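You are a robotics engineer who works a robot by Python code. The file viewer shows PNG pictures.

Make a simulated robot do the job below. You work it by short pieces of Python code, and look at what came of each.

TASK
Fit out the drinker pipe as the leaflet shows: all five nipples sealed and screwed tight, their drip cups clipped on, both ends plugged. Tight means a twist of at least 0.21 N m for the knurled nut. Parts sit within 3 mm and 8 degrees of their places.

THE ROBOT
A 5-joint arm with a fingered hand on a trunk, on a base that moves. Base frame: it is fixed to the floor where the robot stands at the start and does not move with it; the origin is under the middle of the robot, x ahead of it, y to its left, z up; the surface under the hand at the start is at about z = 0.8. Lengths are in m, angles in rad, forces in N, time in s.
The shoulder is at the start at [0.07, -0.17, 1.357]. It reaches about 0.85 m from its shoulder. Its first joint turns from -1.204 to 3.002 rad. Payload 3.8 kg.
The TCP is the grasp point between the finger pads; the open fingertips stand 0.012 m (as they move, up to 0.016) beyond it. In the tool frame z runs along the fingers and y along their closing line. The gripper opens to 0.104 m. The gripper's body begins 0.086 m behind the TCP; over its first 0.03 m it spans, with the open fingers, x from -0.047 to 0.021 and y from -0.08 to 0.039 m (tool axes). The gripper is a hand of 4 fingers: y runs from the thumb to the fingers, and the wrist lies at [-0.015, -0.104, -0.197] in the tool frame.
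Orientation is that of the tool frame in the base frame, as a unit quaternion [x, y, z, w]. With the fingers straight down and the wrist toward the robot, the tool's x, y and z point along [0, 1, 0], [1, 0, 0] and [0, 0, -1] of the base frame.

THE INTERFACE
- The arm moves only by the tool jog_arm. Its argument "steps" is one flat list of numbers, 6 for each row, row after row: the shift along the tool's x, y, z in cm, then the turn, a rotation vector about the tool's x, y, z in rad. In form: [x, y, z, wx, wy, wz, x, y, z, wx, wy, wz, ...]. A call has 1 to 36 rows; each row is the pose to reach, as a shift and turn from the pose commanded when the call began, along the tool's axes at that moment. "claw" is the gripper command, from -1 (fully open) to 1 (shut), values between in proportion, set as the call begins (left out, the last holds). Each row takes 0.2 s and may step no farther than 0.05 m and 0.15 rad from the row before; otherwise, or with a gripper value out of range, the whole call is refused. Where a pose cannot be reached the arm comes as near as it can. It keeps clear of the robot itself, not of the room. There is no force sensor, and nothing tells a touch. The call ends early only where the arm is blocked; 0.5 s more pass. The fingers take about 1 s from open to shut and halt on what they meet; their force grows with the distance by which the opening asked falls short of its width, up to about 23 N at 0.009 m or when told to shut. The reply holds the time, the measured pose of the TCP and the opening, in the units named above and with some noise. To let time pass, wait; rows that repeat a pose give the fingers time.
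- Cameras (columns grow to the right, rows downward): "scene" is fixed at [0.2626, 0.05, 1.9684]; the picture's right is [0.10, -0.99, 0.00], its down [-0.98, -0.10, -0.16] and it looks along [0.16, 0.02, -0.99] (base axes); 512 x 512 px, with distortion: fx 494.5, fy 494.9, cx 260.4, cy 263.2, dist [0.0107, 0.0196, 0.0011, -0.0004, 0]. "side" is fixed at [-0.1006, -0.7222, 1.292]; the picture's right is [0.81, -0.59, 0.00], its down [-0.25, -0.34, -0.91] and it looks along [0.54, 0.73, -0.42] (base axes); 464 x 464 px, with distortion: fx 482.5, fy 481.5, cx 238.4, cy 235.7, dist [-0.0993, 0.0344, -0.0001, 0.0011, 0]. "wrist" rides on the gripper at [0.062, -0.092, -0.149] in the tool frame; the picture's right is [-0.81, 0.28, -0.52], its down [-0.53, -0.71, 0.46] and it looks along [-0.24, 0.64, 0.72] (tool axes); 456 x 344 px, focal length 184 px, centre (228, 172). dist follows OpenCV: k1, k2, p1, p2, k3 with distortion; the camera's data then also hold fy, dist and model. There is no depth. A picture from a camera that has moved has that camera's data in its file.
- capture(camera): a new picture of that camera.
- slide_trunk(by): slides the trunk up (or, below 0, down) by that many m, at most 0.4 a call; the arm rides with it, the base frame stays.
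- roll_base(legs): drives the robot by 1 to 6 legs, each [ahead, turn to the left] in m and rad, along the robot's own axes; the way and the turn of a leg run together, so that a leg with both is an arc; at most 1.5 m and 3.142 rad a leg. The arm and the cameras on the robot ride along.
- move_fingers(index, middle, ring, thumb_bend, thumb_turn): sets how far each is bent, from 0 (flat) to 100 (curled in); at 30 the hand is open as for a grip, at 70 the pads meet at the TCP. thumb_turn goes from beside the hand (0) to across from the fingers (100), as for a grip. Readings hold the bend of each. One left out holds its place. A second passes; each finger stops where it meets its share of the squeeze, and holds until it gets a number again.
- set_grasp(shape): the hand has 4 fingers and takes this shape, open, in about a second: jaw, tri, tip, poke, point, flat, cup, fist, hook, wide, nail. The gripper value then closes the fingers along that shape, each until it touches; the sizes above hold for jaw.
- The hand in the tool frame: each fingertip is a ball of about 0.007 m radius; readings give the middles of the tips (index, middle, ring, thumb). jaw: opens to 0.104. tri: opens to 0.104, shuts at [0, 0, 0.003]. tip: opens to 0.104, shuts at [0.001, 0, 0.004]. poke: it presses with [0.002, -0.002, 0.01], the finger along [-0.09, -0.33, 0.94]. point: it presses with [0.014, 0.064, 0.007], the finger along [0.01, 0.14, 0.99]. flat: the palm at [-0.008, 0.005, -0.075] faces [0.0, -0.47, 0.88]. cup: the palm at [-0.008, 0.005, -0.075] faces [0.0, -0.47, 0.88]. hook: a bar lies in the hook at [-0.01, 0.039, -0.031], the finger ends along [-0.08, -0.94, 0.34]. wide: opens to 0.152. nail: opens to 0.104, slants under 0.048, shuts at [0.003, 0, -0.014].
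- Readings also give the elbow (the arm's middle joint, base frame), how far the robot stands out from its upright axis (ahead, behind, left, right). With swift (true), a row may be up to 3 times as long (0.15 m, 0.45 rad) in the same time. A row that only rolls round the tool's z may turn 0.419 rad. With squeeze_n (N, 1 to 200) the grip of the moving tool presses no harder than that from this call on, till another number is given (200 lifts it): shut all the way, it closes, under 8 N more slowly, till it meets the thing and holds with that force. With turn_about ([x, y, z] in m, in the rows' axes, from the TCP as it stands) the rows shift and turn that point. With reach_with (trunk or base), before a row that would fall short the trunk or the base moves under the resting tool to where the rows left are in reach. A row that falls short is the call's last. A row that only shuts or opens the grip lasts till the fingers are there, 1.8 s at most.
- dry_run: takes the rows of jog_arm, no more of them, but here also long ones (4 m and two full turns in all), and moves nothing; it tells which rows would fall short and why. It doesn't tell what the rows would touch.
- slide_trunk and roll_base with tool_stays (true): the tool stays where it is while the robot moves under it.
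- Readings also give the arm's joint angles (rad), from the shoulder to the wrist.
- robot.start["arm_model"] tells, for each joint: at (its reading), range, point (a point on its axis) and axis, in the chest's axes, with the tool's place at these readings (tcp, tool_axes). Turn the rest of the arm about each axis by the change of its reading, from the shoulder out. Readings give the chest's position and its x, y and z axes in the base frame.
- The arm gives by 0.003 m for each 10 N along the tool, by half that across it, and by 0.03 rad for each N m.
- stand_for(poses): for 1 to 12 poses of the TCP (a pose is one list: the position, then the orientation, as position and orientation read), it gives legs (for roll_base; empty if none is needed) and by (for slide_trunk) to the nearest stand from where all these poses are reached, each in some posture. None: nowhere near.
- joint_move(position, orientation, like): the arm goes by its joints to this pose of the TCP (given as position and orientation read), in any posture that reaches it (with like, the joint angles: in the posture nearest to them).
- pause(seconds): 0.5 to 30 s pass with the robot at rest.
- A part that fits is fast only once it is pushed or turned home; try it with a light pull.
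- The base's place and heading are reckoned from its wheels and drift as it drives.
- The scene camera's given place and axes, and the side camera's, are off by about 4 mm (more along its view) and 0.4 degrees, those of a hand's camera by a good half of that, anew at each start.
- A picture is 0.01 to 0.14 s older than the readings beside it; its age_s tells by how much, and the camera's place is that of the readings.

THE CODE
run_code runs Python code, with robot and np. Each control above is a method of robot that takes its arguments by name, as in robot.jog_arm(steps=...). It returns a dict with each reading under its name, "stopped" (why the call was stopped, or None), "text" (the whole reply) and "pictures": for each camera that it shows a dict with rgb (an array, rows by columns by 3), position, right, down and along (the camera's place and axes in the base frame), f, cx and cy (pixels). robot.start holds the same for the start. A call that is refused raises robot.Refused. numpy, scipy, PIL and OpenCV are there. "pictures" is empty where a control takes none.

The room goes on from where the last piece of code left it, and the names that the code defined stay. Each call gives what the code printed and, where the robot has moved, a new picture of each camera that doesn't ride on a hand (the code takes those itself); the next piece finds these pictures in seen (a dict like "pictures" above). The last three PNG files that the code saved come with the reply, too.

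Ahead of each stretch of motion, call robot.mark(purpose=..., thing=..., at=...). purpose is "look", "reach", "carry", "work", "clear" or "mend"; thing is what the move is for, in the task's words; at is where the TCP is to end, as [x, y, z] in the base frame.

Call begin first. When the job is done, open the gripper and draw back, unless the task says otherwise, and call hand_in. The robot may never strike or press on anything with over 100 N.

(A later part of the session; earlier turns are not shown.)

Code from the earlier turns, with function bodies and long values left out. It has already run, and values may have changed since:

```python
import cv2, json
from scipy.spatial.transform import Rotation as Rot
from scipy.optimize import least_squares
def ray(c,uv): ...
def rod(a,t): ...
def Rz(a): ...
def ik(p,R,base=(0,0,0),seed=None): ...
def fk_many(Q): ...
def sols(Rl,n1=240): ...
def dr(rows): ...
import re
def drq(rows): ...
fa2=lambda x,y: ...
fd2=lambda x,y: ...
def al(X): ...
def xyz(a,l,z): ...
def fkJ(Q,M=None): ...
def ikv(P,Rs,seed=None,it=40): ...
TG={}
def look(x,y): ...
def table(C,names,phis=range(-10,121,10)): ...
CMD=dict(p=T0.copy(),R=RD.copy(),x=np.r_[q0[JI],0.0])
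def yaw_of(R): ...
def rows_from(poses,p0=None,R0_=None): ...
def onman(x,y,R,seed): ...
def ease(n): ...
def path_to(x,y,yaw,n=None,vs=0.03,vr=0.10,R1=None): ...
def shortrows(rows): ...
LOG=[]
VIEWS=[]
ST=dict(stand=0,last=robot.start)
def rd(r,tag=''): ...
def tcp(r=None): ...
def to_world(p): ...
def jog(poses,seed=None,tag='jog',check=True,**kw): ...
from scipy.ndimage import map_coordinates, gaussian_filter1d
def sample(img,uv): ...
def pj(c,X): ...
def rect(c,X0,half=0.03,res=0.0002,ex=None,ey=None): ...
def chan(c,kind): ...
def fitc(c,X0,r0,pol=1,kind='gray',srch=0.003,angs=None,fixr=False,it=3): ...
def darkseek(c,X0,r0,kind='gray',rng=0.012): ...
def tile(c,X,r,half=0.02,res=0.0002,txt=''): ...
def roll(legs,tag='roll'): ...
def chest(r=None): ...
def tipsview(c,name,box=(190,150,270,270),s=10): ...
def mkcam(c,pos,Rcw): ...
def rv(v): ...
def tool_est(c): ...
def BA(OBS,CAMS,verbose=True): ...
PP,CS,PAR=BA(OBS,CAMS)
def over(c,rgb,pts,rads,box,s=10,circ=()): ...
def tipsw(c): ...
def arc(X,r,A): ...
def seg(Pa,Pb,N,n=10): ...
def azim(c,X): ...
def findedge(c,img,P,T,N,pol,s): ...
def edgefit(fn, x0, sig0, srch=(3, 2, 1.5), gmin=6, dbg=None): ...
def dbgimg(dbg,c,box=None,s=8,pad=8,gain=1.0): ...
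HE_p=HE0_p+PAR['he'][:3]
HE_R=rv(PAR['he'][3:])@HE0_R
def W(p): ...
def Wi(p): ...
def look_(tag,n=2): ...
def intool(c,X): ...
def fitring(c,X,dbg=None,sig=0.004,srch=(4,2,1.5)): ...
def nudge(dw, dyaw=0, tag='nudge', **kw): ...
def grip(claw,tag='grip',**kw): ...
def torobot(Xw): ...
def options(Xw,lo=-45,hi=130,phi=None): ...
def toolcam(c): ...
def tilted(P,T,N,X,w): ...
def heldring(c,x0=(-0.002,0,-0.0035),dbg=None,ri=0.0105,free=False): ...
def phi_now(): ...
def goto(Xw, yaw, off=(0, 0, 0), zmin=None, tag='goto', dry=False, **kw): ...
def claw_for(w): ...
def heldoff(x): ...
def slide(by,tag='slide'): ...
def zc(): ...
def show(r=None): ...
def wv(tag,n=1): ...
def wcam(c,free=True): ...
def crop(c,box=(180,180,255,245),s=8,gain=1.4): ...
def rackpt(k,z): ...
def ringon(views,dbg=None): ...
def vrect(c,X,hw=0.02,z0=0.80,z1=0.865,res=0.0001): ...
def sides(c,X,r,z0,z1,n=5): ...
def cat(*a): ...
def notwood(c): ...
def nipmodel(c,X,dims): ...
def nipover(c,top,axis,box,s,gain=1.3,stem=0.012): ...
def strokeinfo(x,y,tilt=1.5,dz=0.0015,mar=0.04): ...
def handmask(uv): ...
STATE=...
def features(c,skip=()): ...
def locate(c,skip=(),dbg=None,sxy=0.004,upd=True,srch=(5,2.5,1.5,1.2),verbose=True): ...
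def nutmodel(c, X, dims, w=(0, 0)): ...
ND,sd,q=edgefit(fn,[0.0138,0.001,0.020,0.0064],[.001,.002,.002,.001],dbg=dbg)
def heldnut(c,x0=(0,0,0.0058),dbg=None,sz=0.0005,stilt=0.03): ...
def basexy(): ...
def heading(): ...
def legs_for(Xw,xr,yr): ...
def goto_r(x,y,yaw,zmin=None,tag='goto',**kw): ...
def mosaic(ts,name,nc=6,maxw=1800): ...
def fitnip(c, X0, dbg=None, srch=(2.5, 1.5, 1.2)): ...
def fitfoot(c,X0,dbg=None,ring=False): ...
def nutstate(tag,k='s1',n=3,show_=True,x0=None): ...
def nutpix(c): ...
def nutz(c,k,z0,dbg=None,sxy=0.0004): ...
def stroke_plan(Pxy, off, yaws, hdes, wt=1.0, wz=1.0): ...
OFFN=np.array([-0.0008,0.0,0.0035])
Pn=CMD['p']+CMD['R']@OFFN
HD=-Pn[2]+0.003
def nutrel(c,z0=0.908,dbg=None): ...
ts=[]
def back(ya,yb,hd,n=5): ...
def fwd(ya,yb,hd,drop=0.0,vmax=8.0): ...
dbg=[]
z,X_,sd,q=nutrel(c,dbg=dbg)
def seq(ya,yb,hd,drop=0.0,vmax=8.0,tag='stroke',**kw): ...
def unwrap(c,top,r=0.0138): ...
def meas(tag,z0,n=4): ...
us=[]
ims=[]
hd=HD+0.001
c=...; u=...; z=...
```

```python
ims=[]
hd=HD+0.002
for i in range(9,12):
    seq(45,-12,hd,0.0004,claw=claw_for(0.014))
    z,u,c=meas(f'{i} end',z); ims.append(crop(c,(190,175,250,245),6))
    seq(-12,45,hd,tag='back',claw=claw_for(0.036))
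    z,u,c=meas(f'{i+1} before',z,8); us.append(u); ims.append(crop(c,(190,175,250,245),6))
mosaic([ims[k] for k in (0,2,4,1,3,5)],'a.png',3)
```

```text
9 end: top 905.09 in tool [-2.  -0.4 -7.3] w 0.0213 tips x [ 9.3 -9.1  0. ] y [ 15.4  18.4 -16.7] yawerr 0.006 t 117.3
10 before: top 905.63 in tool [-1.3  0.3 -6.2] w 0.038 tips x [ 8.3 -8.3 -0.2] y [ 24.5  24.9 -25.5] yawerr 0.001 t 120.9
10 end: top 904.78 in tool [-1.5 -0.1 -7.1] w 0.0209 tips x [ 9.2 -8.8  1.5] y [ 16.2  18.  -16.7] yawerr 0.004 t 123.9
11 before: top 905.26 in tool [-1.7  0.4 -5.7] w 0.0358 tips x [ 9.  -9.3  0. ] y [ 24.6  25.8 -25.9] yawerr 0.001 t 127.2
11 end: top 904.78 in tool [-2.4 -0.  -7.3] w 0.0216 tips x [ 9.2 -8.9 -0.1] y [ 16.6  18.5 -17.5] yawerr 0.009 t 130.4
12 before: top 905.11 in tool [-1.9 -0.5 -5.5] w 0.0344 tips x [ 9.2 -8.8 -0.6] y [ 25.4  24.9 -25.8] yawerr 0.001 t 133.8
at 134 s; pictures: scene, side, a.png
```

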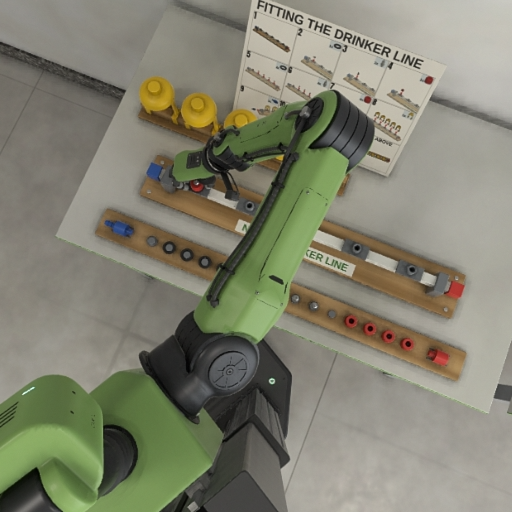

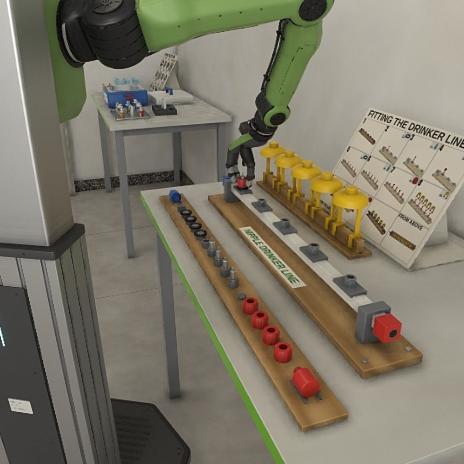

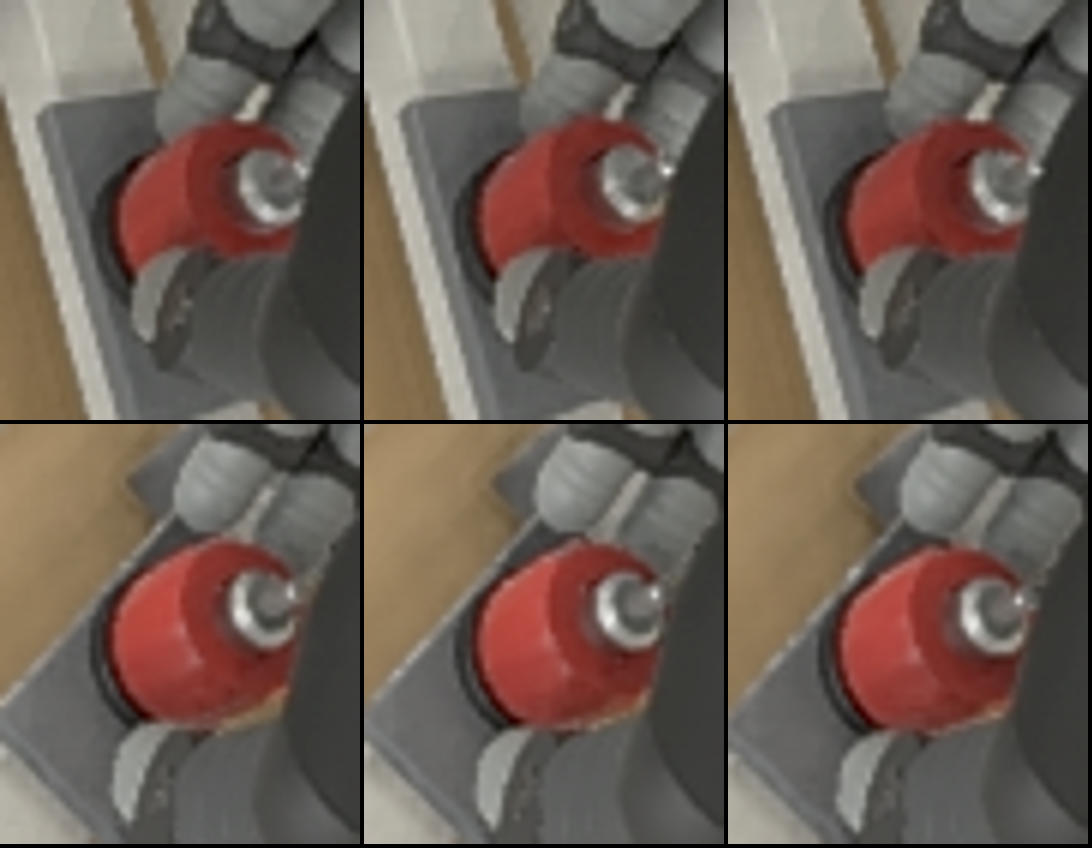

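```python
ims=[]
for i in range(12,14):
    if i>12: 
        seq(-12,45,hd,tag='back',claw=claw_for(0.036))
        z,u,c=meas(f'{i} before',z,8); us.append(u); ims.append(crop(c,(190,175,250,245),6))
    seq(45,-12,hd,0.0004,claw=claw_for(0.014))
    z,u,c=meas(f'{i} end',z); ims.append(crop(c,(190,175,250,245),6))
mosaic(ims,'a.png',3)
```

```text
12 end: top 904.31 in tool [-0.9  0.1 -7. ] w 0.0206 tips x [ 9.  -9.9 -0.4] y [ 18.   16.9 -16.9] yawerr 0.005 t 136.7
13 before: top 904.72 in tool [-1.6  0.8 -5.5] w 0.0356 tips x [ 8.  -8.6 -0.6] y [ 25.   25.1 -25. ] yawerr 0.007 t 140.1
13 end: top 903.97 in tool [-1.3  0.4 -6.5] w 0.0212 tips x [ 8.7 -8.8  0. ] y [ 17.6  18.4 -15.7] yawerr 0.003 t 143.1
at 143 s; pictures: scene, side, a.png
```

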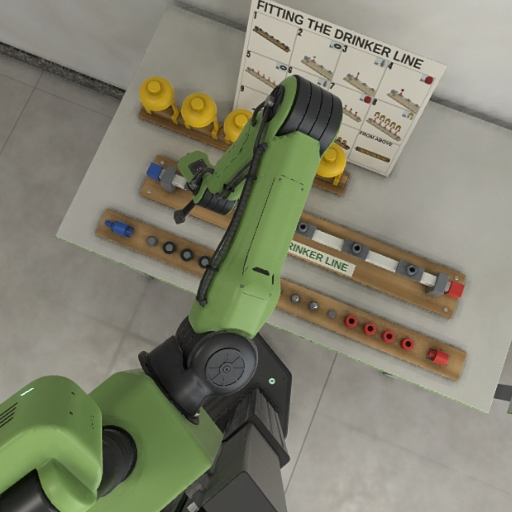

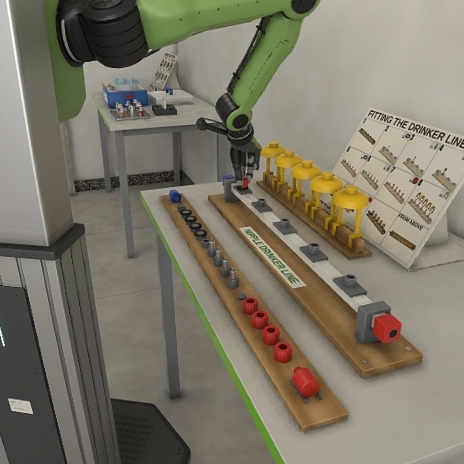

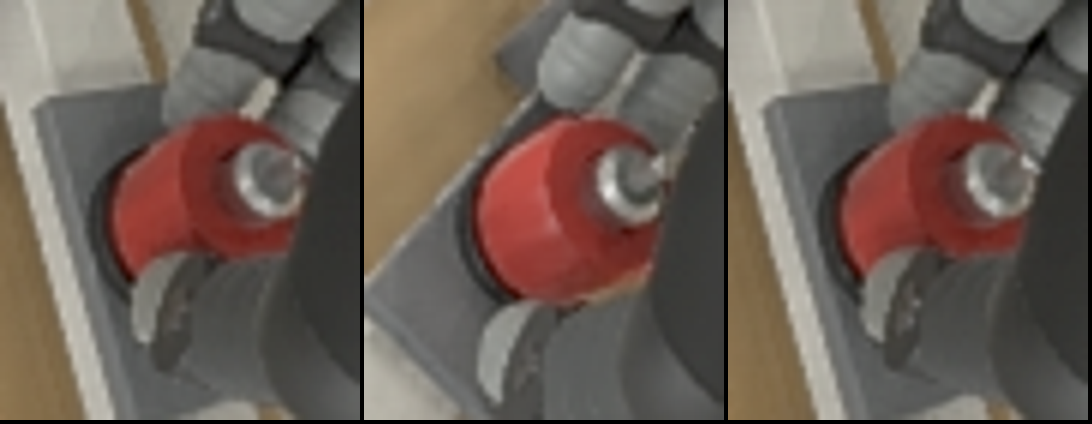

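```python
ims=[]
for i in range(14,16):
    seq(-12,45,hd,tag='back',claw=claw_for(0.036))
    z,u,c=meas(f'{i} before',z,8); us.append(u); ims.append(crop(c,(190,175,250,245),6))
    seq(45,-12,hd,0.0004,claw=claw_for(0.014))
    z,u,c=meas(f'{i} end',z); ims.append(crop(c,(190,175,250,245),6))
mosaic(ims,'a.png',4)
```

```text
14 before: top 904.56 in tool [-1.6 -0.  -5. ] w 0.0361 tips x [ 8.9 -9.2  0.2] y [ 24.3  24.9 -26.1] yawerr 0.001 t 146.5
14 end: top 903.47 in tool [-1.7  0.4 -6.1] w 0.0213 tips x [ 8.7 -8.7  0.3] y [ 15.8  17.8 -15.7] yawerr 0.002 t 149.6
15 before: top 904.03 in tool [-1.9  0.7 -4.8] w 0.0378 tips x [ 9.5 -9.7  0.6] y [ 25.4  24.8 -26.2] yawerr 0.003 t 153.0
15 end: top 903.28 in tool [-1.8  0.1 -5.6] w 0.0207 tips x [ 8.8 -9.5  0.7] y [ 16.   18.2 -16.3] yawerr 0.004 t 156.2
at 156 s; pictures: scene, side, a.png
```

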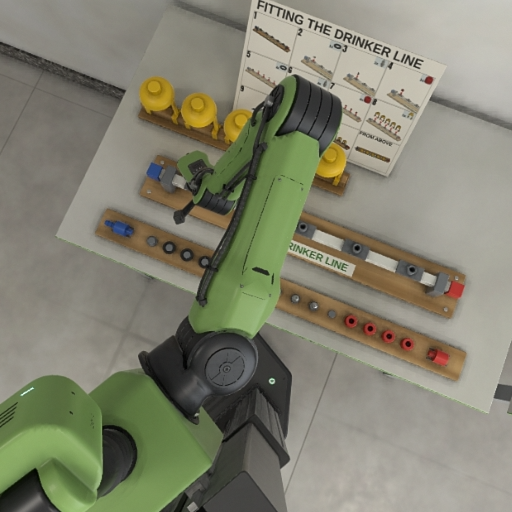

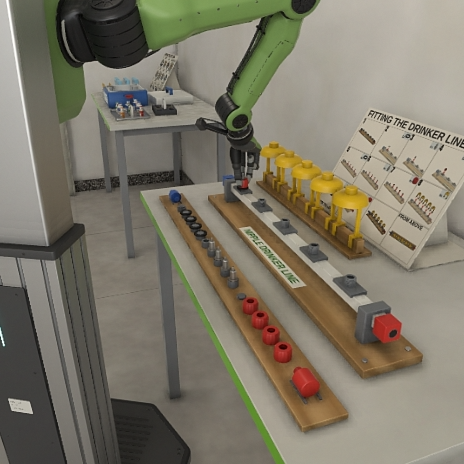

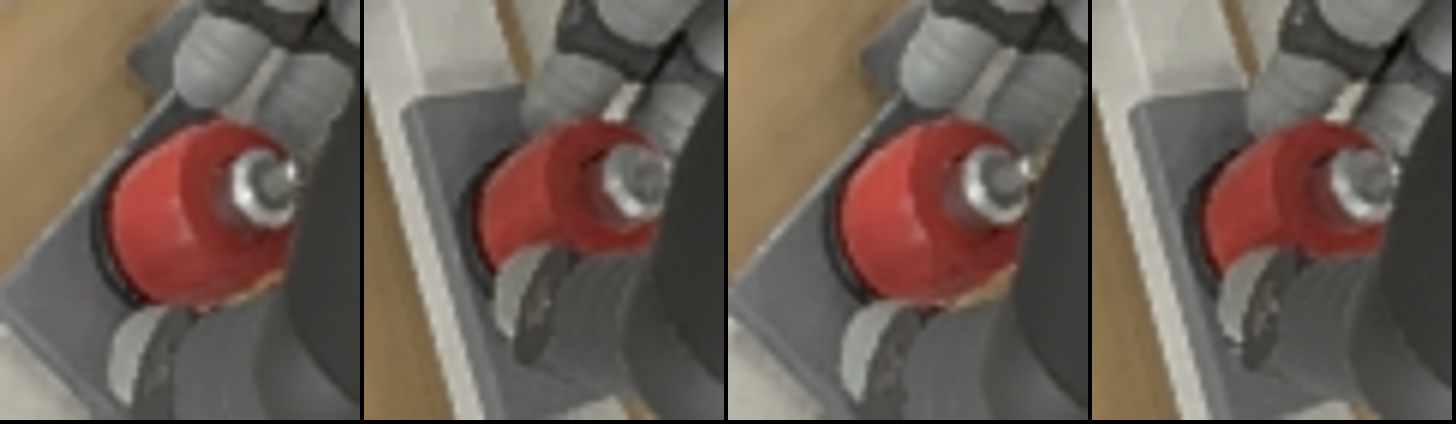

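```python
ims=[]; hd=HD+0.003
for i in range(16,18):
    seq(-12,45,hd,tag='back',claw=claw_for(0.036))
    z,u,c=meas(f'{i} before',z,8); us.append(u); ims.append(crop(c,(190,175,250,245),6))
    seq(45,-12,hd,0.0003,claw=claw_for(0.014))
    z,u,c=meas(f'{i} end',z); ims.append(crop(c,(190,175,250,245),6))
mosaic(ims,'a.png',4)
```

```text
16 before: top 903.72 in tool [-2.1  0.2 -4.9] w 0.0379 tips x [ 9.6 -9.1  1.7] y [ 24.9  25.3 -25.6] yawerr 0.005 t 159.7
16 end: top 903.31 in tool [-0.7 -0.3 -6.9] w 0.0217 tips x [ 7.4 -8.9 -0.4] y [ 16.7  16.9 -16.2] yawerr 0.000 t 162.9
17 before: top 903.55 in tool [-1.4 -0.2 -4.8] w 0.0357 tips x [ 9.  -9.  -0.1] y [ 24.5  24.9 -26. ] yawerr 0.001 t 166.3
17 end: top 902.80 in tool [-1.2  0.2 -6.3] w 0.0223 tips x [ 9.2 -8.8  0.8] y [ 16.6  18.4 -15.8] yawerr 0.002 t 169.6
at 170 s; pictures: scene, side, a.png
```

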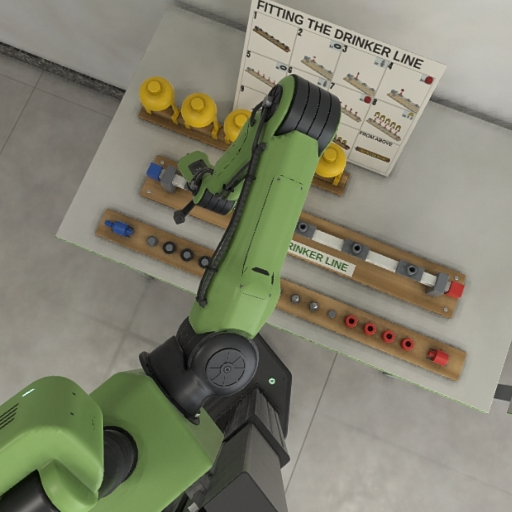

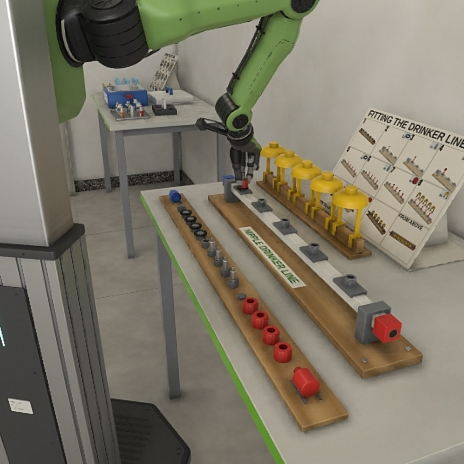

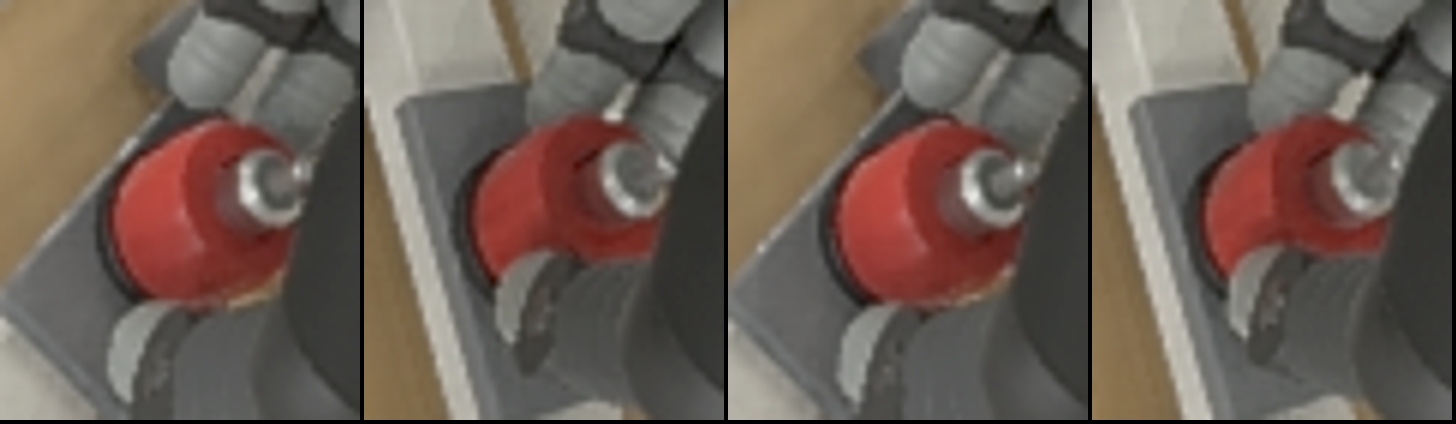

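```python
ims=[]
for i in range(18,20):
    seq(-12,45,hd,tag='back',claw=claw_for(0.036))
    z,u,c=meas(f'{i} before',z,8); us.append(u); ims.append(crop(c,(190,175,250,245),6))
    seq(45,-12,hd,0.0003,claw=claw_for(0.014))
    z,u,c=meas(f'{i} end',z); ims.append(crop(c,(190,175,250,245),6))
mosaic(ims,'a.png',4)
```

```text
18 before: top 903.37 in tool [-2.   0.4 -4.8] w 0.0366 tips x [ 8.7 -8.  -0.3] y [ 25.3  25.1 -25.6] yawerr 0.003 t 173.1
18 end: top 902.32 in tool [-1.6  0.7 -5.6] w 0.0212 tips x [ 8.4 -7.9  1.1] y [ 16.4  18.9 -15.7] yawerr 0.003 t 176.1
19 before: top 902.80 in tool [-2.   1.2 -4. ] w 0.0347 tips x [ 9.  -8.2  0.4] y [ 26.1  24.8 -25.8] yawerr 0.001 t 179.6
19 end: top 902.29 in tool [-1.5  0.2 -5.7] w 0.0193 tips x [ 8.7 -8.   1.1] y [ 16.   18.1 -16.6] yawerr 0.003 t 183.0
at 183 s; pictures: scene, side, a.png
```

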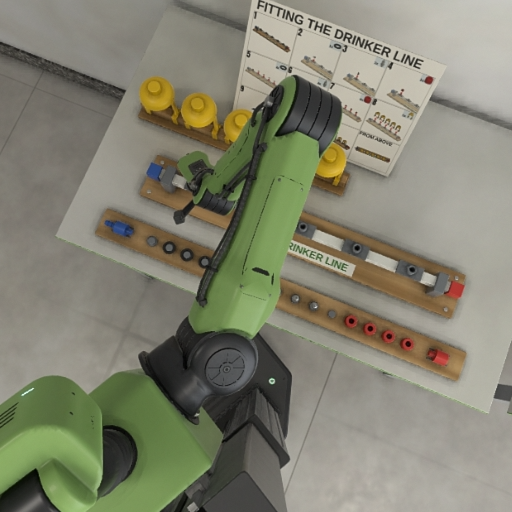

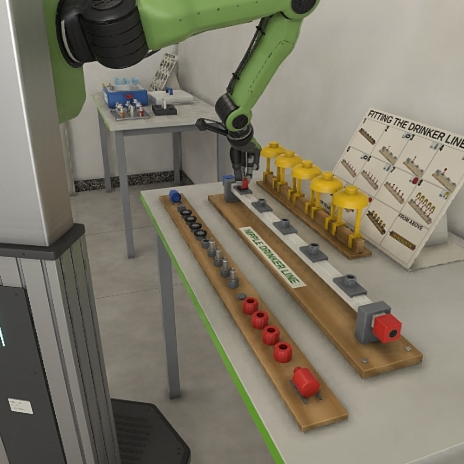

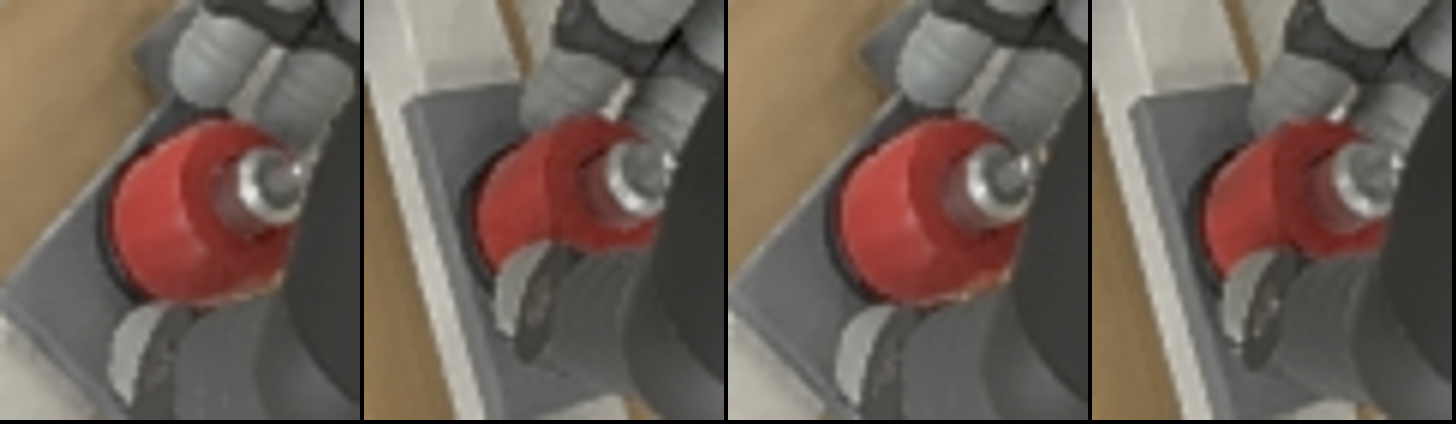

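```python
def ribprof(c,top,r=0.0137):
    A=np.radians(np.arange(-70,70,1.0)); az=azim(c,top); zz=top[2]-np.arange(0.004,0.0165,0.0005)
    P=np.stack([top[0]+r*np.cos(az+A)[None]+0*zz[:,None],top[1]+r*np.sin(az+A)[None]+0*zz[:,None],zz[:,None]+0*A[None]],-1)
    v=np.log(sample(c['rgb'].astype(float).sum(2),pj(c,P))).mean(0); return v-gaussian_filter1d(v,14,mode='nearest')
PB=[];z_=0.908
for v in VIEWS:
    if re.match(r'^\d+ before$',v['tag']):
        cc=wcam(v); z_,X_,sd,q=nutrel(cc,z_); PB.append((v['tag'],ribprof(cc,X_),z_))
M=np.array([p[1] for p in PB]); Mm=M-M.mean(0)
A=np.arange(-70,70,1.0); sel=(A>-45)&(A<45)
for N in (8,10,12,14,15,16,18,20,24):
    f=(Mm[:,sel]*np.exp(-1j*N*np.radians(A[sel]))).mean(1); dphi=np.angle((f[1:]*np.conj(f[:-1])).sum())
    print(N,'amp %.4f'%np.abs(f).mean(),'step deg %.1f'%(np.degrees(dphi)/N),'expected',round((57+180/N)%(360/N)-180/N,1),'coh %.2f'%(abs((f[1:]*np.conj(f[:-1])).sum())/np.abs(f[1:]*f[:-1]).sum()))
im=lambda M:np.dstack([cv2.resize(np.clip(128+M*3500,0,255).astype(np.uint8),None,fx=5,fy=24,interpolation=cv2.INTER_NEAREST)]*3)
mosaic([im(M),im(Mm)],'a.png')
```

```text
8 amp 0.0065 step deg -5.9 expected 12.0 coh 0.59
10 amp 0.0105 step deg -5.0 expected -15.0 coh 0.78
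12 amp 0.0095 step deg -4.1 expected -3.0 coh 0.89
14 amp 0.0067 step deg -3.6 expected 5.6 coh 0.93
15 amp 0.0053 step deg -3.5 expected 9.0 coh 0.90
16 amp 0.0042 step deg -3.5 expected -10.5 coh 0.87
18 amp 0.0042 step deg -3.0 expected -3.0 coh 0.81
20 amp 0.0032 step deg -2.9 expected 3.0 coh 0.74
24 amp 0.0027 step deg -1.7 expected -3.0 coh 0.42
at 183 s; pictures: a.png
```

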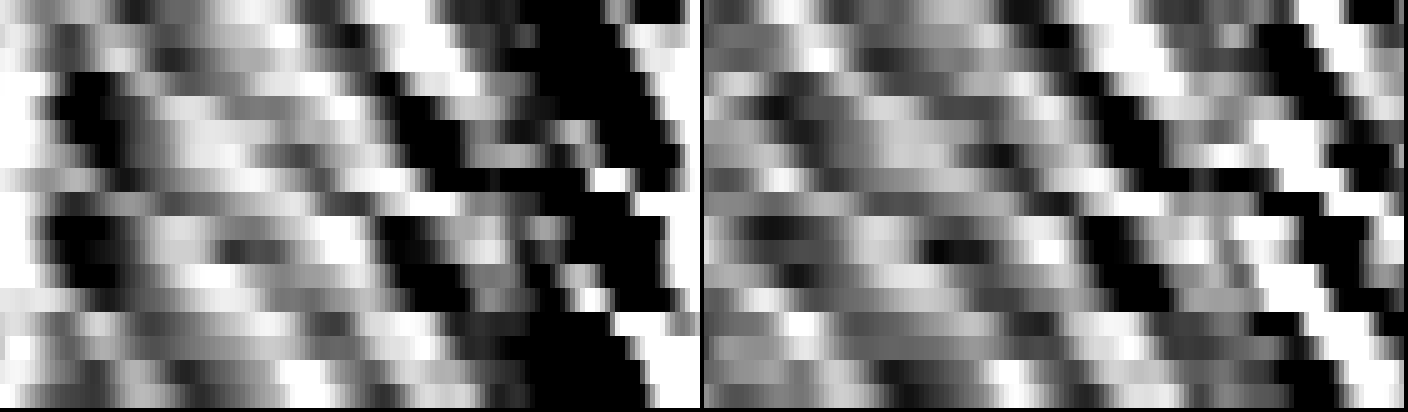

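```python
STAT=M.mean(0)
def ribphase(prof,stat=None):
    f=((prof-(STAT if stat is None else stat))[sel]*np.exp(-1j*12*np.radians(A[sel]))).mean(); return -np.degrees(np.angle(f))/12,abs(f)
ph=[ribphase(p)[0] for p in M]; print('turn per stroke',np.round(60-(np.diff(ph)+10)%30+10,1))
def before(tag):
    global z
    c=look_(tag,8); z,X_,sd,q=nutrel(c,z); p,a=ribphase(ribprof(c,X_)); print(tag,'top %.2f'%(z*1e3),'phase %.1f amp %.4f'%(p,a),'in tool',np.round(intool(c,X_)*1e3,1)); return p,c
seq(-12,45,hd,tag='back',claw=claw_for(0.036)); p20,c=before('20 before'); print('stroke 19 turned (mod 30)',(ph[-1]-p20)%30)
seq(45,0,hd,0.0003,claw=claw_for(0.014)); z_,u,c=meas('20 end',z); i1=crop(c,(190,175,250,245),7)
seq(0,45,hd,tag='back',claw=claw_for(0.036)); p21,c=before('21 before'); print('stroke 20 turned (mod 30)',(p20-p21)%30)
mosaic([i1,crop(c,(190,175,250,245),7)],'a.png')
```

```text
turn per stroke [55.4 57.8 55.3 54.  54.7 59.1 56.  50.9 50.5 59.2 55.3 57.4 54.2 57.  54.4 58.4]
20 before top 902.77 phase -3.1 amp 0.0117 in tool [-1.9  0.7 -4. ]
stroke 19 turned (mod 30) 22.580799825588162
20 end: top 902.11 in tool [-1.4  0.1 -5.1] w 0.0218 tips x [ 7.6 -8.6 -1.7] y [ 16.6  16.5 -17.1] yawerr 0.007 t 189.6
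21 before top 902.31 phase 11.4 amp 0.0074 in tool [-2.   0.6 -3.4]
stroke 20 turned (mod 30) 15.49594981216662
at 193 s; pictures: scene, side, a.png
```

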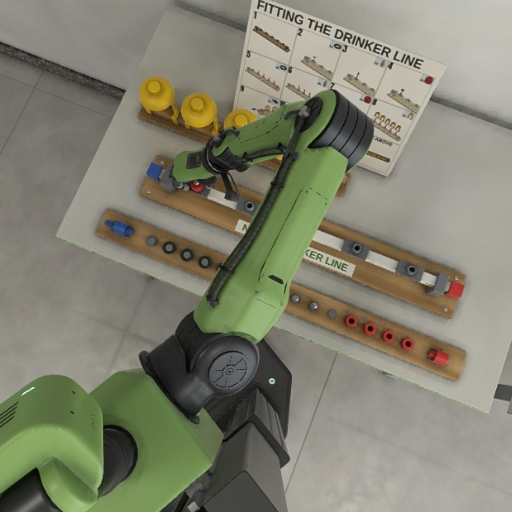

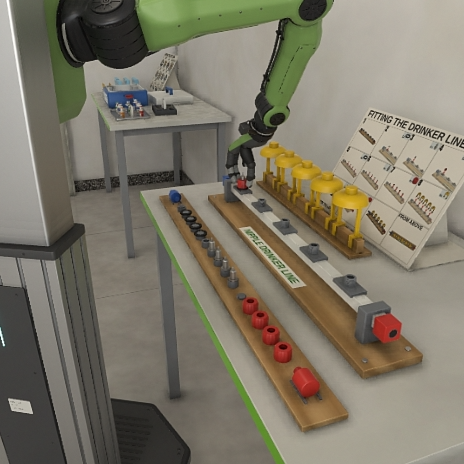

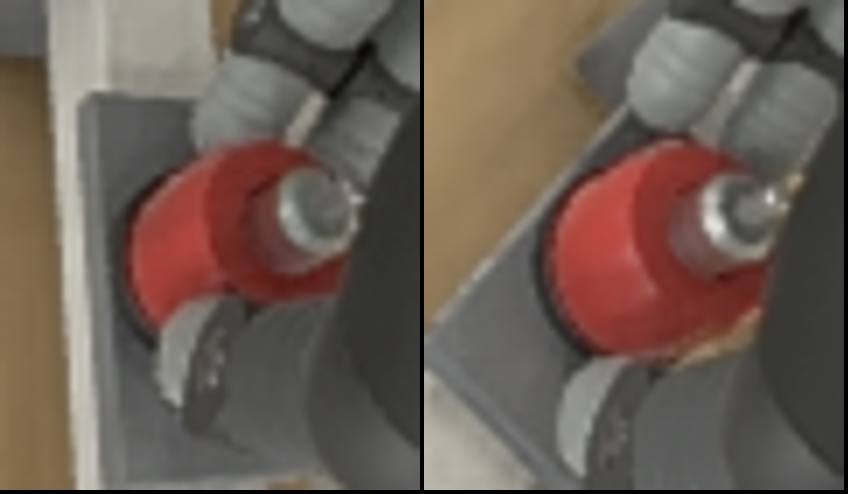

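```python
pprev=p21; ims=[]
for i in range(21,25):
    seq(45,0,hd,0.0003,claw=claw_for(0.014)); z_,u,c=meas(f'{i} end',z); ims.append(crop(c,(190,175,250,245),6))
    seq(0,45,hd,tag='back',claw=claw_for(0.036)); pn,c=before(f'{i+1} before'); t=(pprev-pn)%30; pprev=pn; print('   turned mod 30: %.1f'%t)
    if abs(t-14.5)>6: break
mosaic(ims,'a.png')
```

```text
21 end: top 902.03 in tool [-3.4  0.3 -5.1] w 0.0201 tips x [ 8.5 -9.5 -2.4] y [ 14.1  19.1 -15.8] yawerr 0.011 t 195.3
22 before top 902.82 phase 0.4 amp 0.0106 in tool [-1.1  0.4 -4.1]
   turned mod 30: 11.0
22 end: top 902.13 in tool [-4.3  0.9 -4.9] w 0.02 tips x [ 8.8 -8.6 -1.1] y [ 14.   20.2 -15.8] yawerr 0.011 t 201.3
23 before top 902.78 phase -1.1 amp 0.0103 in tool [-1.1  0.2 -3.9]
   turned mod 30: 1.4
at 204 s; pictures: scene, side, a.png
```

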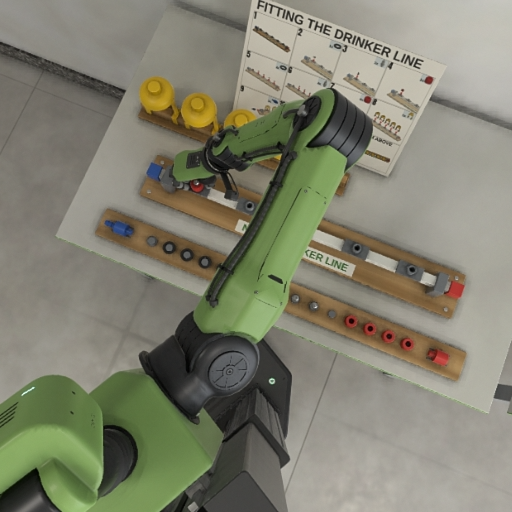

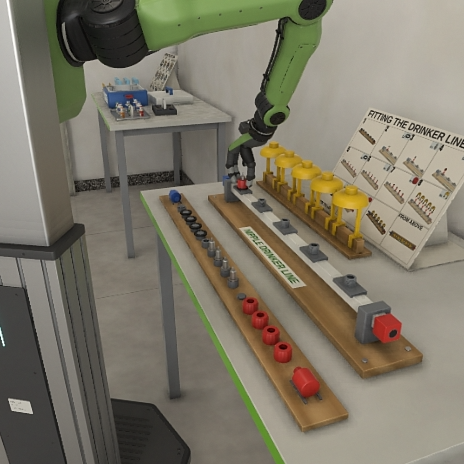

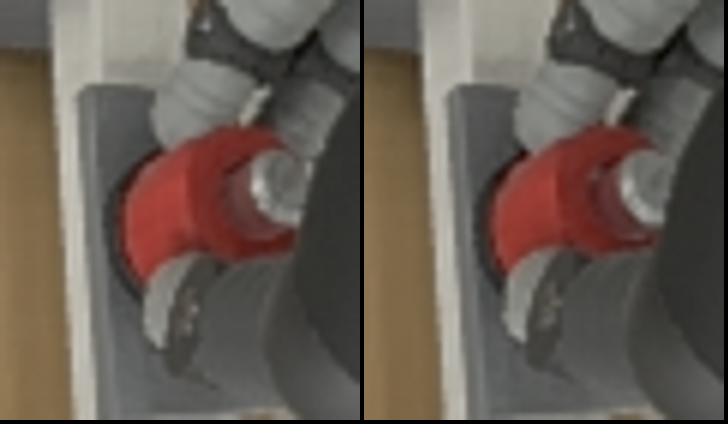

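```python
def relpose(va,vb,verbose=False):
    ca=wcam(va); g1=cv2.cvtColor(va['rgb'],cv2.COLOR_RGB2GRAY); g2=cv2.cvtColor(vb['rgb'],cv2.COLOR_RGB2GRAY)
    m=np.full(g1.shape,255,np.uint8); cv2.fillPoly(m,[np.array([[456,60],[262,105],[200,160],[195,265],[255,280],[280,255],[345,310],[365,344],[456,344]])],0)
    pts=cv2.goodFeaturesToTrack(g1,400,0.003,5,mask=m); p2,st,er=cv2.calcOpticalFlowPyrLK(g1,g2,pts,None,winSize=(13,13),maxLevel=2)
    pb,st2,_=cv2.calcOpticalFlowPyrLK(g2,g1,p2,None,winSize=(13,13),maxLevel=2)
    ok=(st.ravel()>0)&(np.linalg.norm((pb-pts)[:,0],axis=1)<0.15); P=[];U=[];Wt=[]
    gx_=cv2.Sobel(g1,cv2.CV_32F,1,0);gy_=cv2.Sobel(g1,cv2.CV_32F,0,1)
    for a,b in zip(pts[ok,0],p2[ok,0]):
        o,v=ray(ca,a)
        if v[2]>-0.15: X=o+3*v
        else:
            X=o+v*(0.812-o[2])/v[2]; t=al(X)
            if not(0.29<t[0]<0.95 and -0.42<t[1]<0.69): X=o+v*min(3,(0.1-o[2])/v[2])
            Y=o+v*(0.875-o[2])/v[2]
            if abs(al(Y)[0]-0.523)<0.022: X=Y
        i,j=int(a[1]),int(a[0]); gx=gx_[max(i-6,0):i+7,max(j-6,0):j+7].ravel();gy=gy_[max(i-6,0):i+7,max(j-6,0):j+7].ravel()
        S_=np.array([[gx@gx,gx@gy],[gx@gy,gy@gy]])/len(gx); w,V=np.linalg.eigh(S_); Wt.append((V*np.sqrt(w/(w+300))).T); P.append(X);U.append(b)
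    P=np.array(P);U=np.array(U);Wt=np.array(Wt); p,R=ca['tool']
    def res(x):
        Rn=rv(x[3:])@R; return np.einsum('nij,nj->ni',Wt,pj(mkcam(ca,p+x[:3]+Rn@HE_p,Rn@HE_R),P)-U).ravel()/0.1
    s=least_squares(res,np.zeros(6),x_scale=1e-3); s=least_squares(res,s.x,loss='cauchy',x_scale=1e-3); sd=np.sqrt(np.diag(np.linalg.inv(s.jac.T@s.jac)))
    return np.r_[R.T@s.x[:3],R.T@s.x[3:]]*1e3,sd*1e3,len(P),np.median(np.abs(s.fun))*0.1
V=lambda t:[v for v in VIEWS if v['tag']==t][-1]
for a,b in (('20 end','21 end'),('20 end','22 end'),('16 end','17 end'),('17 end','18 end'),('18 end','19 end'),('21 before','22 before'),('22 before','23 before'),('20 before','21 before')):
    x_,sd,n,e=relpose(V(a),V(b)); print(a,b,'tool shift mm',np.round(x_[:3],2),'turn mrad',np.round(x_[3:],1),n,round(e,2))
for L in LOG[-8:]: print(L['tag'],L['joint angles'])
mosaic([V('20 end')['rgb'],V('22 end')['rgb']],'a.png')
```

```text
20 end 21 end tool shift mm [ 2.15 -0.22 -0.  ] turn mrad [ 4.2 -2.9 -3.4] 265 0.12
20 end 22 end tool shift mm [ 2.99 -0.77 -0.17] turn mrad [ 8.4  2.7 -3.6] 172 0.19
16 end 17 end tool shift mm [ 0.61 -0.64 -0.12] turn mrad [ 0.8  2.6 -0.5] 179 0.18
17 end 18 end tool shift mm [ 0.12 -0.06  0.31] turn mrad [ 0.5 -0.6 -3.3] 290 0.1
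18 end 19 end tool shift mm [ 0.    0.27 -0.22] turn mrad [-2.7  0.4  4. ] 309 0.09
21 before 22 before tool shift mm [-0.49 -0.38 -0.68] turn mrad [ 5.6  0.5 -4.9] 295 0.09
22 before 23 before tool shift mm [-0.02  0.12 -0.16] turn mrad [-0.6 -0.1  3.2] 310 0.08
20 before 21 before tool shift mm [0.1  0.3  0.01] turn mrad [-1.2 -6.6  4.7] 260 0.1
stroke [-1.009, 2.121, 0.0, 2.21, 0.0, -0.78, 2.297]
back [-0.908, 1.99, 0.0, 1.915, 0.0, 0.103, 1.332]
stroke [-0.941, 2.009, 0.0, 2.15, 0.0, -0.565, 2.009]
back [-0.906, 1.984, 0.0, 1.92, 0.0, 0.089, 1.326]
stroke [-0.944, 2.014, 0.0, 2.155, 0.0, -0.569, 2.011]
back [-0.909, 1.993, 0.0, 1.918, 0.0, 0.093, 1.33]
stroke [-0.946, 2.014, 0.0, 2.154, 0.0, -0.564, 2.012]
back [-0.909, 1.991, 0.0, 1.918, 0.0, 0.093, 1.33]
at 204 s; pictures: a.png
```

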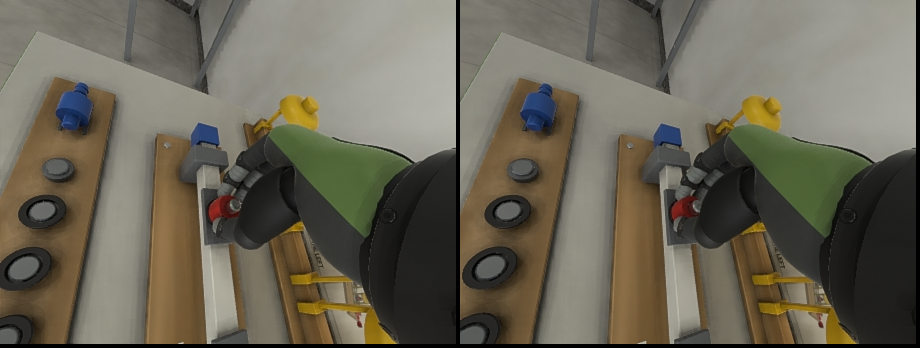

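```python
grip(claw_for(0.014)); va=wv('pull 0',4); print(ST['last']['position'],ST['last']['fingertips'])
slide(0.008); vb=wv('pull 1',4); print(ST['last']['position'],ST['last']['fingertips'])
robot.mark(purpose='clear',thing='knurled nut 1',at=[float(v) for v in tcp()[0]+[0,0,0.06]])
grip(claw_for(0.044)); vc=wv('pull 2',4); print(ST['last']['position'])
for a,b in ((va,vb),(vb,vc),(va,vc)):
    x_,sd,n,e=relpose(a,b); print('tool shift mm',np.round(x_[:3],2),'turn mrad',np.round(x_[3:],1),n,round(e,2))
mosaic([crop(v,(190,175,250,250),7) for v in (va,vb,vc)],'a.png')
```

```text
[0.6092, 0.2244, 0.8976] [[0.0079, 0.0168, 0.0036], [-0.009, 0.0196, 0.0042], [-0.0253, -0.0068, -0.0605], [0.0001, -0.0173, 0.0016]]
[0.61, 0.2238, 0.9029] [[0.0089, 0.0172, 0.0042], [-0.0087, 0.0205, 0.0047], [-0.0253, -0.005, -0.0646], [0.0014, -0.0146, 0.002]]
[0.6095, 0.2258, 0.9057]
tool shift mm [-0.45 -1.67 -5.66] turn mrad [ 2.5  1.1 -0.3] 298 0.11
tool shift mm [-0.04  1.68 -2.67] turn mrad [-3.4 -2.3  0.4] 286 0.08
tool shift mm [-0.5   0.05 -8.4 ] turn mrad [-0.6 -1.   0.1] 296 0.13
at 208 s; pictures: scene, side, a.png
```

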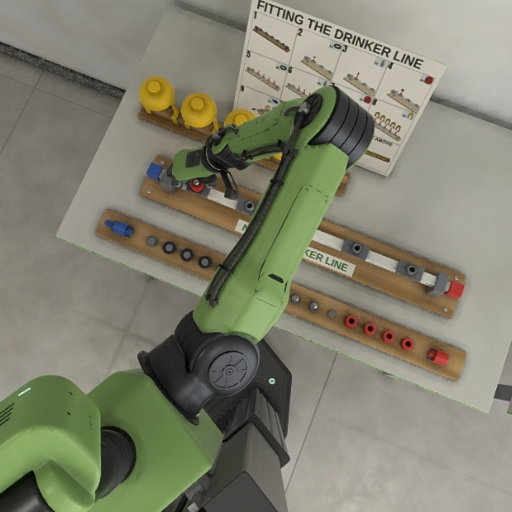

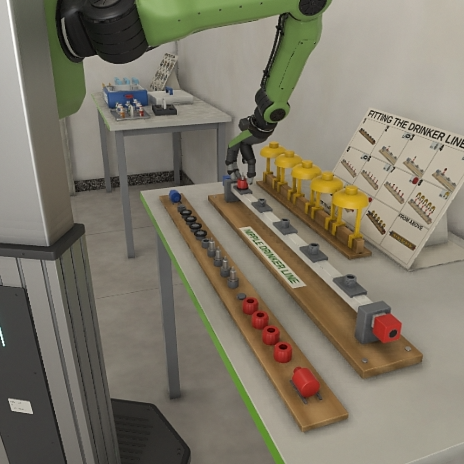

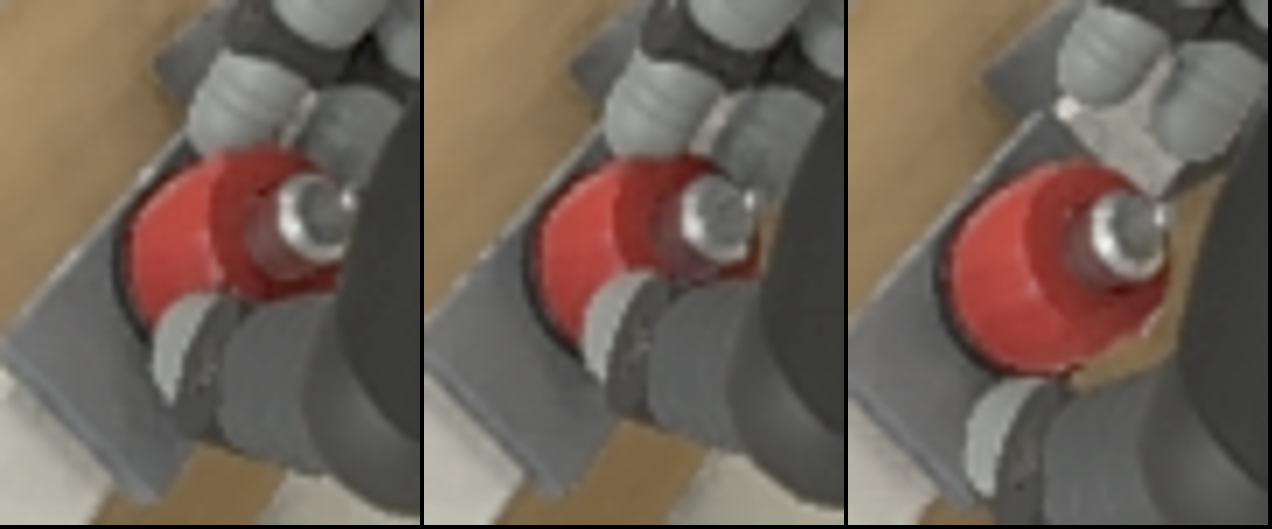

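```python
robot.mark(purpose='work',thing='knurled nut 1',at=[float(v) for v in tcp()[0]-[0,0,0.011]])
slide(-0.0105); show()
pprev,c=before('24 before')
seq(45,15,hd,0.0,vmax=6,claw=1,squeeze_n=200); show(); print(ST['last']['fingertips'],ST['last']['joint angles'])
va=wv('twist full',6)
grip(claw_for(0.038)); vb=wv('twist released',6); print(ST['last']['joint angles'])
x_,sd,n,e=relpose(vb,va); print('give: tool shift mm',np.round(x_[:3],2),'turn mrad',np.round(x_[3:],1),np.round(sd,2),n,round(e,2))
def jointpart(x_):
    p,R,J,_=fkJ(CMD['x'][:5]); d=np.r_[R[0]@x_[:3],R[0]@x_[3:]]*1e-3; return np.linalg.solve(J[0],d)*1e3
print('as joint changes (mrad, trunk mm)',jointpart(x_))
mosaic([crop(v,(190,175,250,250),7) for v in (va,vb)],'a.png')
```

```text
t 209.0 table [0.5241 0.3866 0.895 ] zc 0.8966 dz -1.6 yaw_t 106.3 rad [0.005 0.003 0.001] w 0.0438 bend [53.0, 53.0, 95.0, 52.0, 100.0]
24 before top 902.59 phase -0.6 amp 0.0097 in tool [-1.9  0.1 -6.3]
t 212.1 table [0.5206 0.3879 0.8944] zc 0.8947 dz -0.3 yaw_t 77.1 rad [0.011 0.006 0.013] w 0.0151 bend [66.0, 61.0, 100.0, 62.0, 100.0]
[[0.0106, 0.0117, 0.0046], [-0.0074, 0.0184, 0.0041], [-0.025, -0.0047, -0.0657], [-0.0076, -0.0163, 0.0017]] [-0.89, 1.911, 0.0, 2.079, 0.0, -0.323, 1.703]
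[-0.892, 1.911, 0.0, 2.077, 0.0, -0.333, 1.712]
give: tool shift mm [ 3.56 -0.5  -1.04] turn mrad [ -0.7   3.1 -12.9] [0.03 0.04 0.04 0.18 0.23 0.11] 179 0.19
as joint changes (mrad, trunk mm) [ 1.9364 -1.8557  6.3614  4.3232 -9.9138  0.4946]
at 214 s; pictures: scene, side, a.png
```

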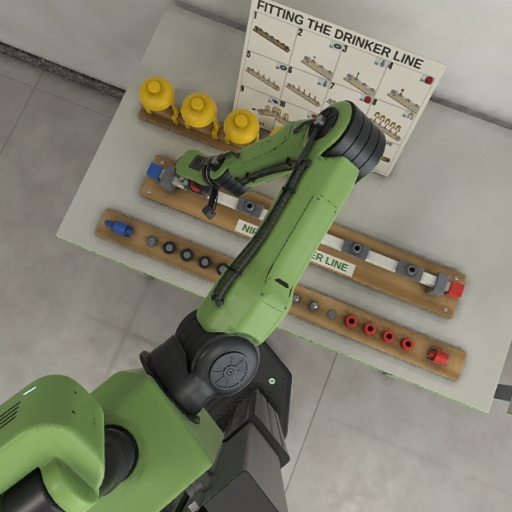

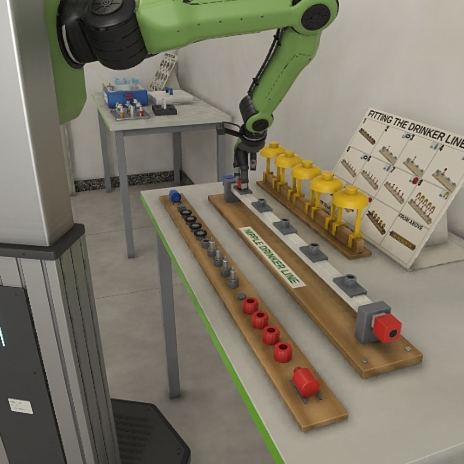

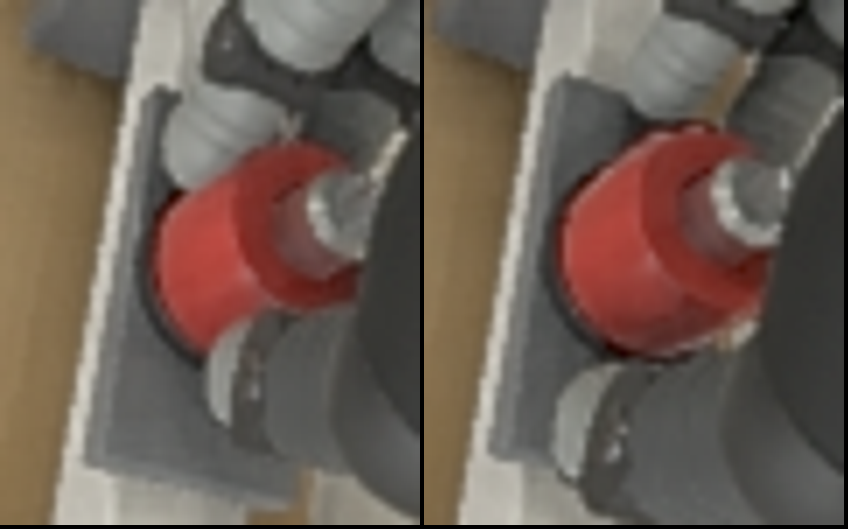

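```python
cc=wcam(vb); z_,X_,sd,q=nutrel(cc,z); pr=ribprof(cc,X_); print(z_,ribphase(pr),ribphase(pr,0*STAT),'before',pprev)
c0=wcam(V('24 before')); p0_=ribprof(c0,nutrel(c0,z)[1])
c1=wcam(V('23 before')); p1_=ribprof(c1,nutrel(c1,z)[1])
mosaic([im(np.array([p1_,p1_,p0_,p0_,pr,pr]))],'a.png')
STATE['s1']=3
print(al(basexy()),np.degrees(phi_now()))
for k in ('g2','g3','g4','g5','s2','s3','s4','s5'): TG[k]=tuple(al(PP[k]))
for k in range(5): TG[f'p{k+1}']=tuple(al(rackpt(5+k,0.84)))
table(al(basexy())[:2],['g2','g3','g4','g5','s2','s3','s4','s5','p2','p3','p4','p5'],range(10,101,5))
```

```text
0.9026088648358018 (np.float64(-2.2236934557548977), np.float64(0.004044453718133592)) (np.float64(-3.4609566552704085), np.float64(0.006934186868261831)) before -0.5562845978718924
[0.0289 0.1935 0.    ] 61.405353049224495
        10        15        20        25        30        35        40        45        50        55        60        65        70        75        80        85        90        95       100    
g2                                                                                                                 110..140   95..170   85..145   85..115   85..110   85..110   90..110  100..115 
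g3                                                                                                       110..150  100..165   90..120   85..105   85..100   80..100   90..105  100..105  110..110 
g4                                                                                             105..155   95..125   80..100   80..90    75..90    80..95    85..95    95..100  105..105           
g5                                                                         115..115  105..155   90..105   75..85    70..80    70..85    75..85    85..90    95..95                                
s2                                                      50..60    35..90    35..135   30..140   30..125   25..105   20..105   75..95    95..95                                                    
s3                        35..45    20..75    20..120   20..130   15..110   10..90     5..90    55..85    80..80                                                                                  
s4     5..55     5..85     5..125    5..105    0..85    -5..80    30..75    55..70    70..75                                                                                                      
s5    -5..100  -10..95   -10..85   -15..75    -5..70    30..65    45..65    55..65    65..70    70..70                                                                                            
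p2                                           100..110   90..140   85..85    65..70    55..65    55..70    60..70    70..75    80..80                                                              
p3                                  85..120   75..90    60..70    55..60    45..60    50..60    60..65    70..70                                                                                  
p4              85..85    75..125   60..75    45..65    40..55    40..55    45..55    55..60    65..65                                                                                            
p5    60..100   50..100   40..70    35..55    35..50    35..50    40..55    50..55    60..60
at 214 s; pictures: a.png
```

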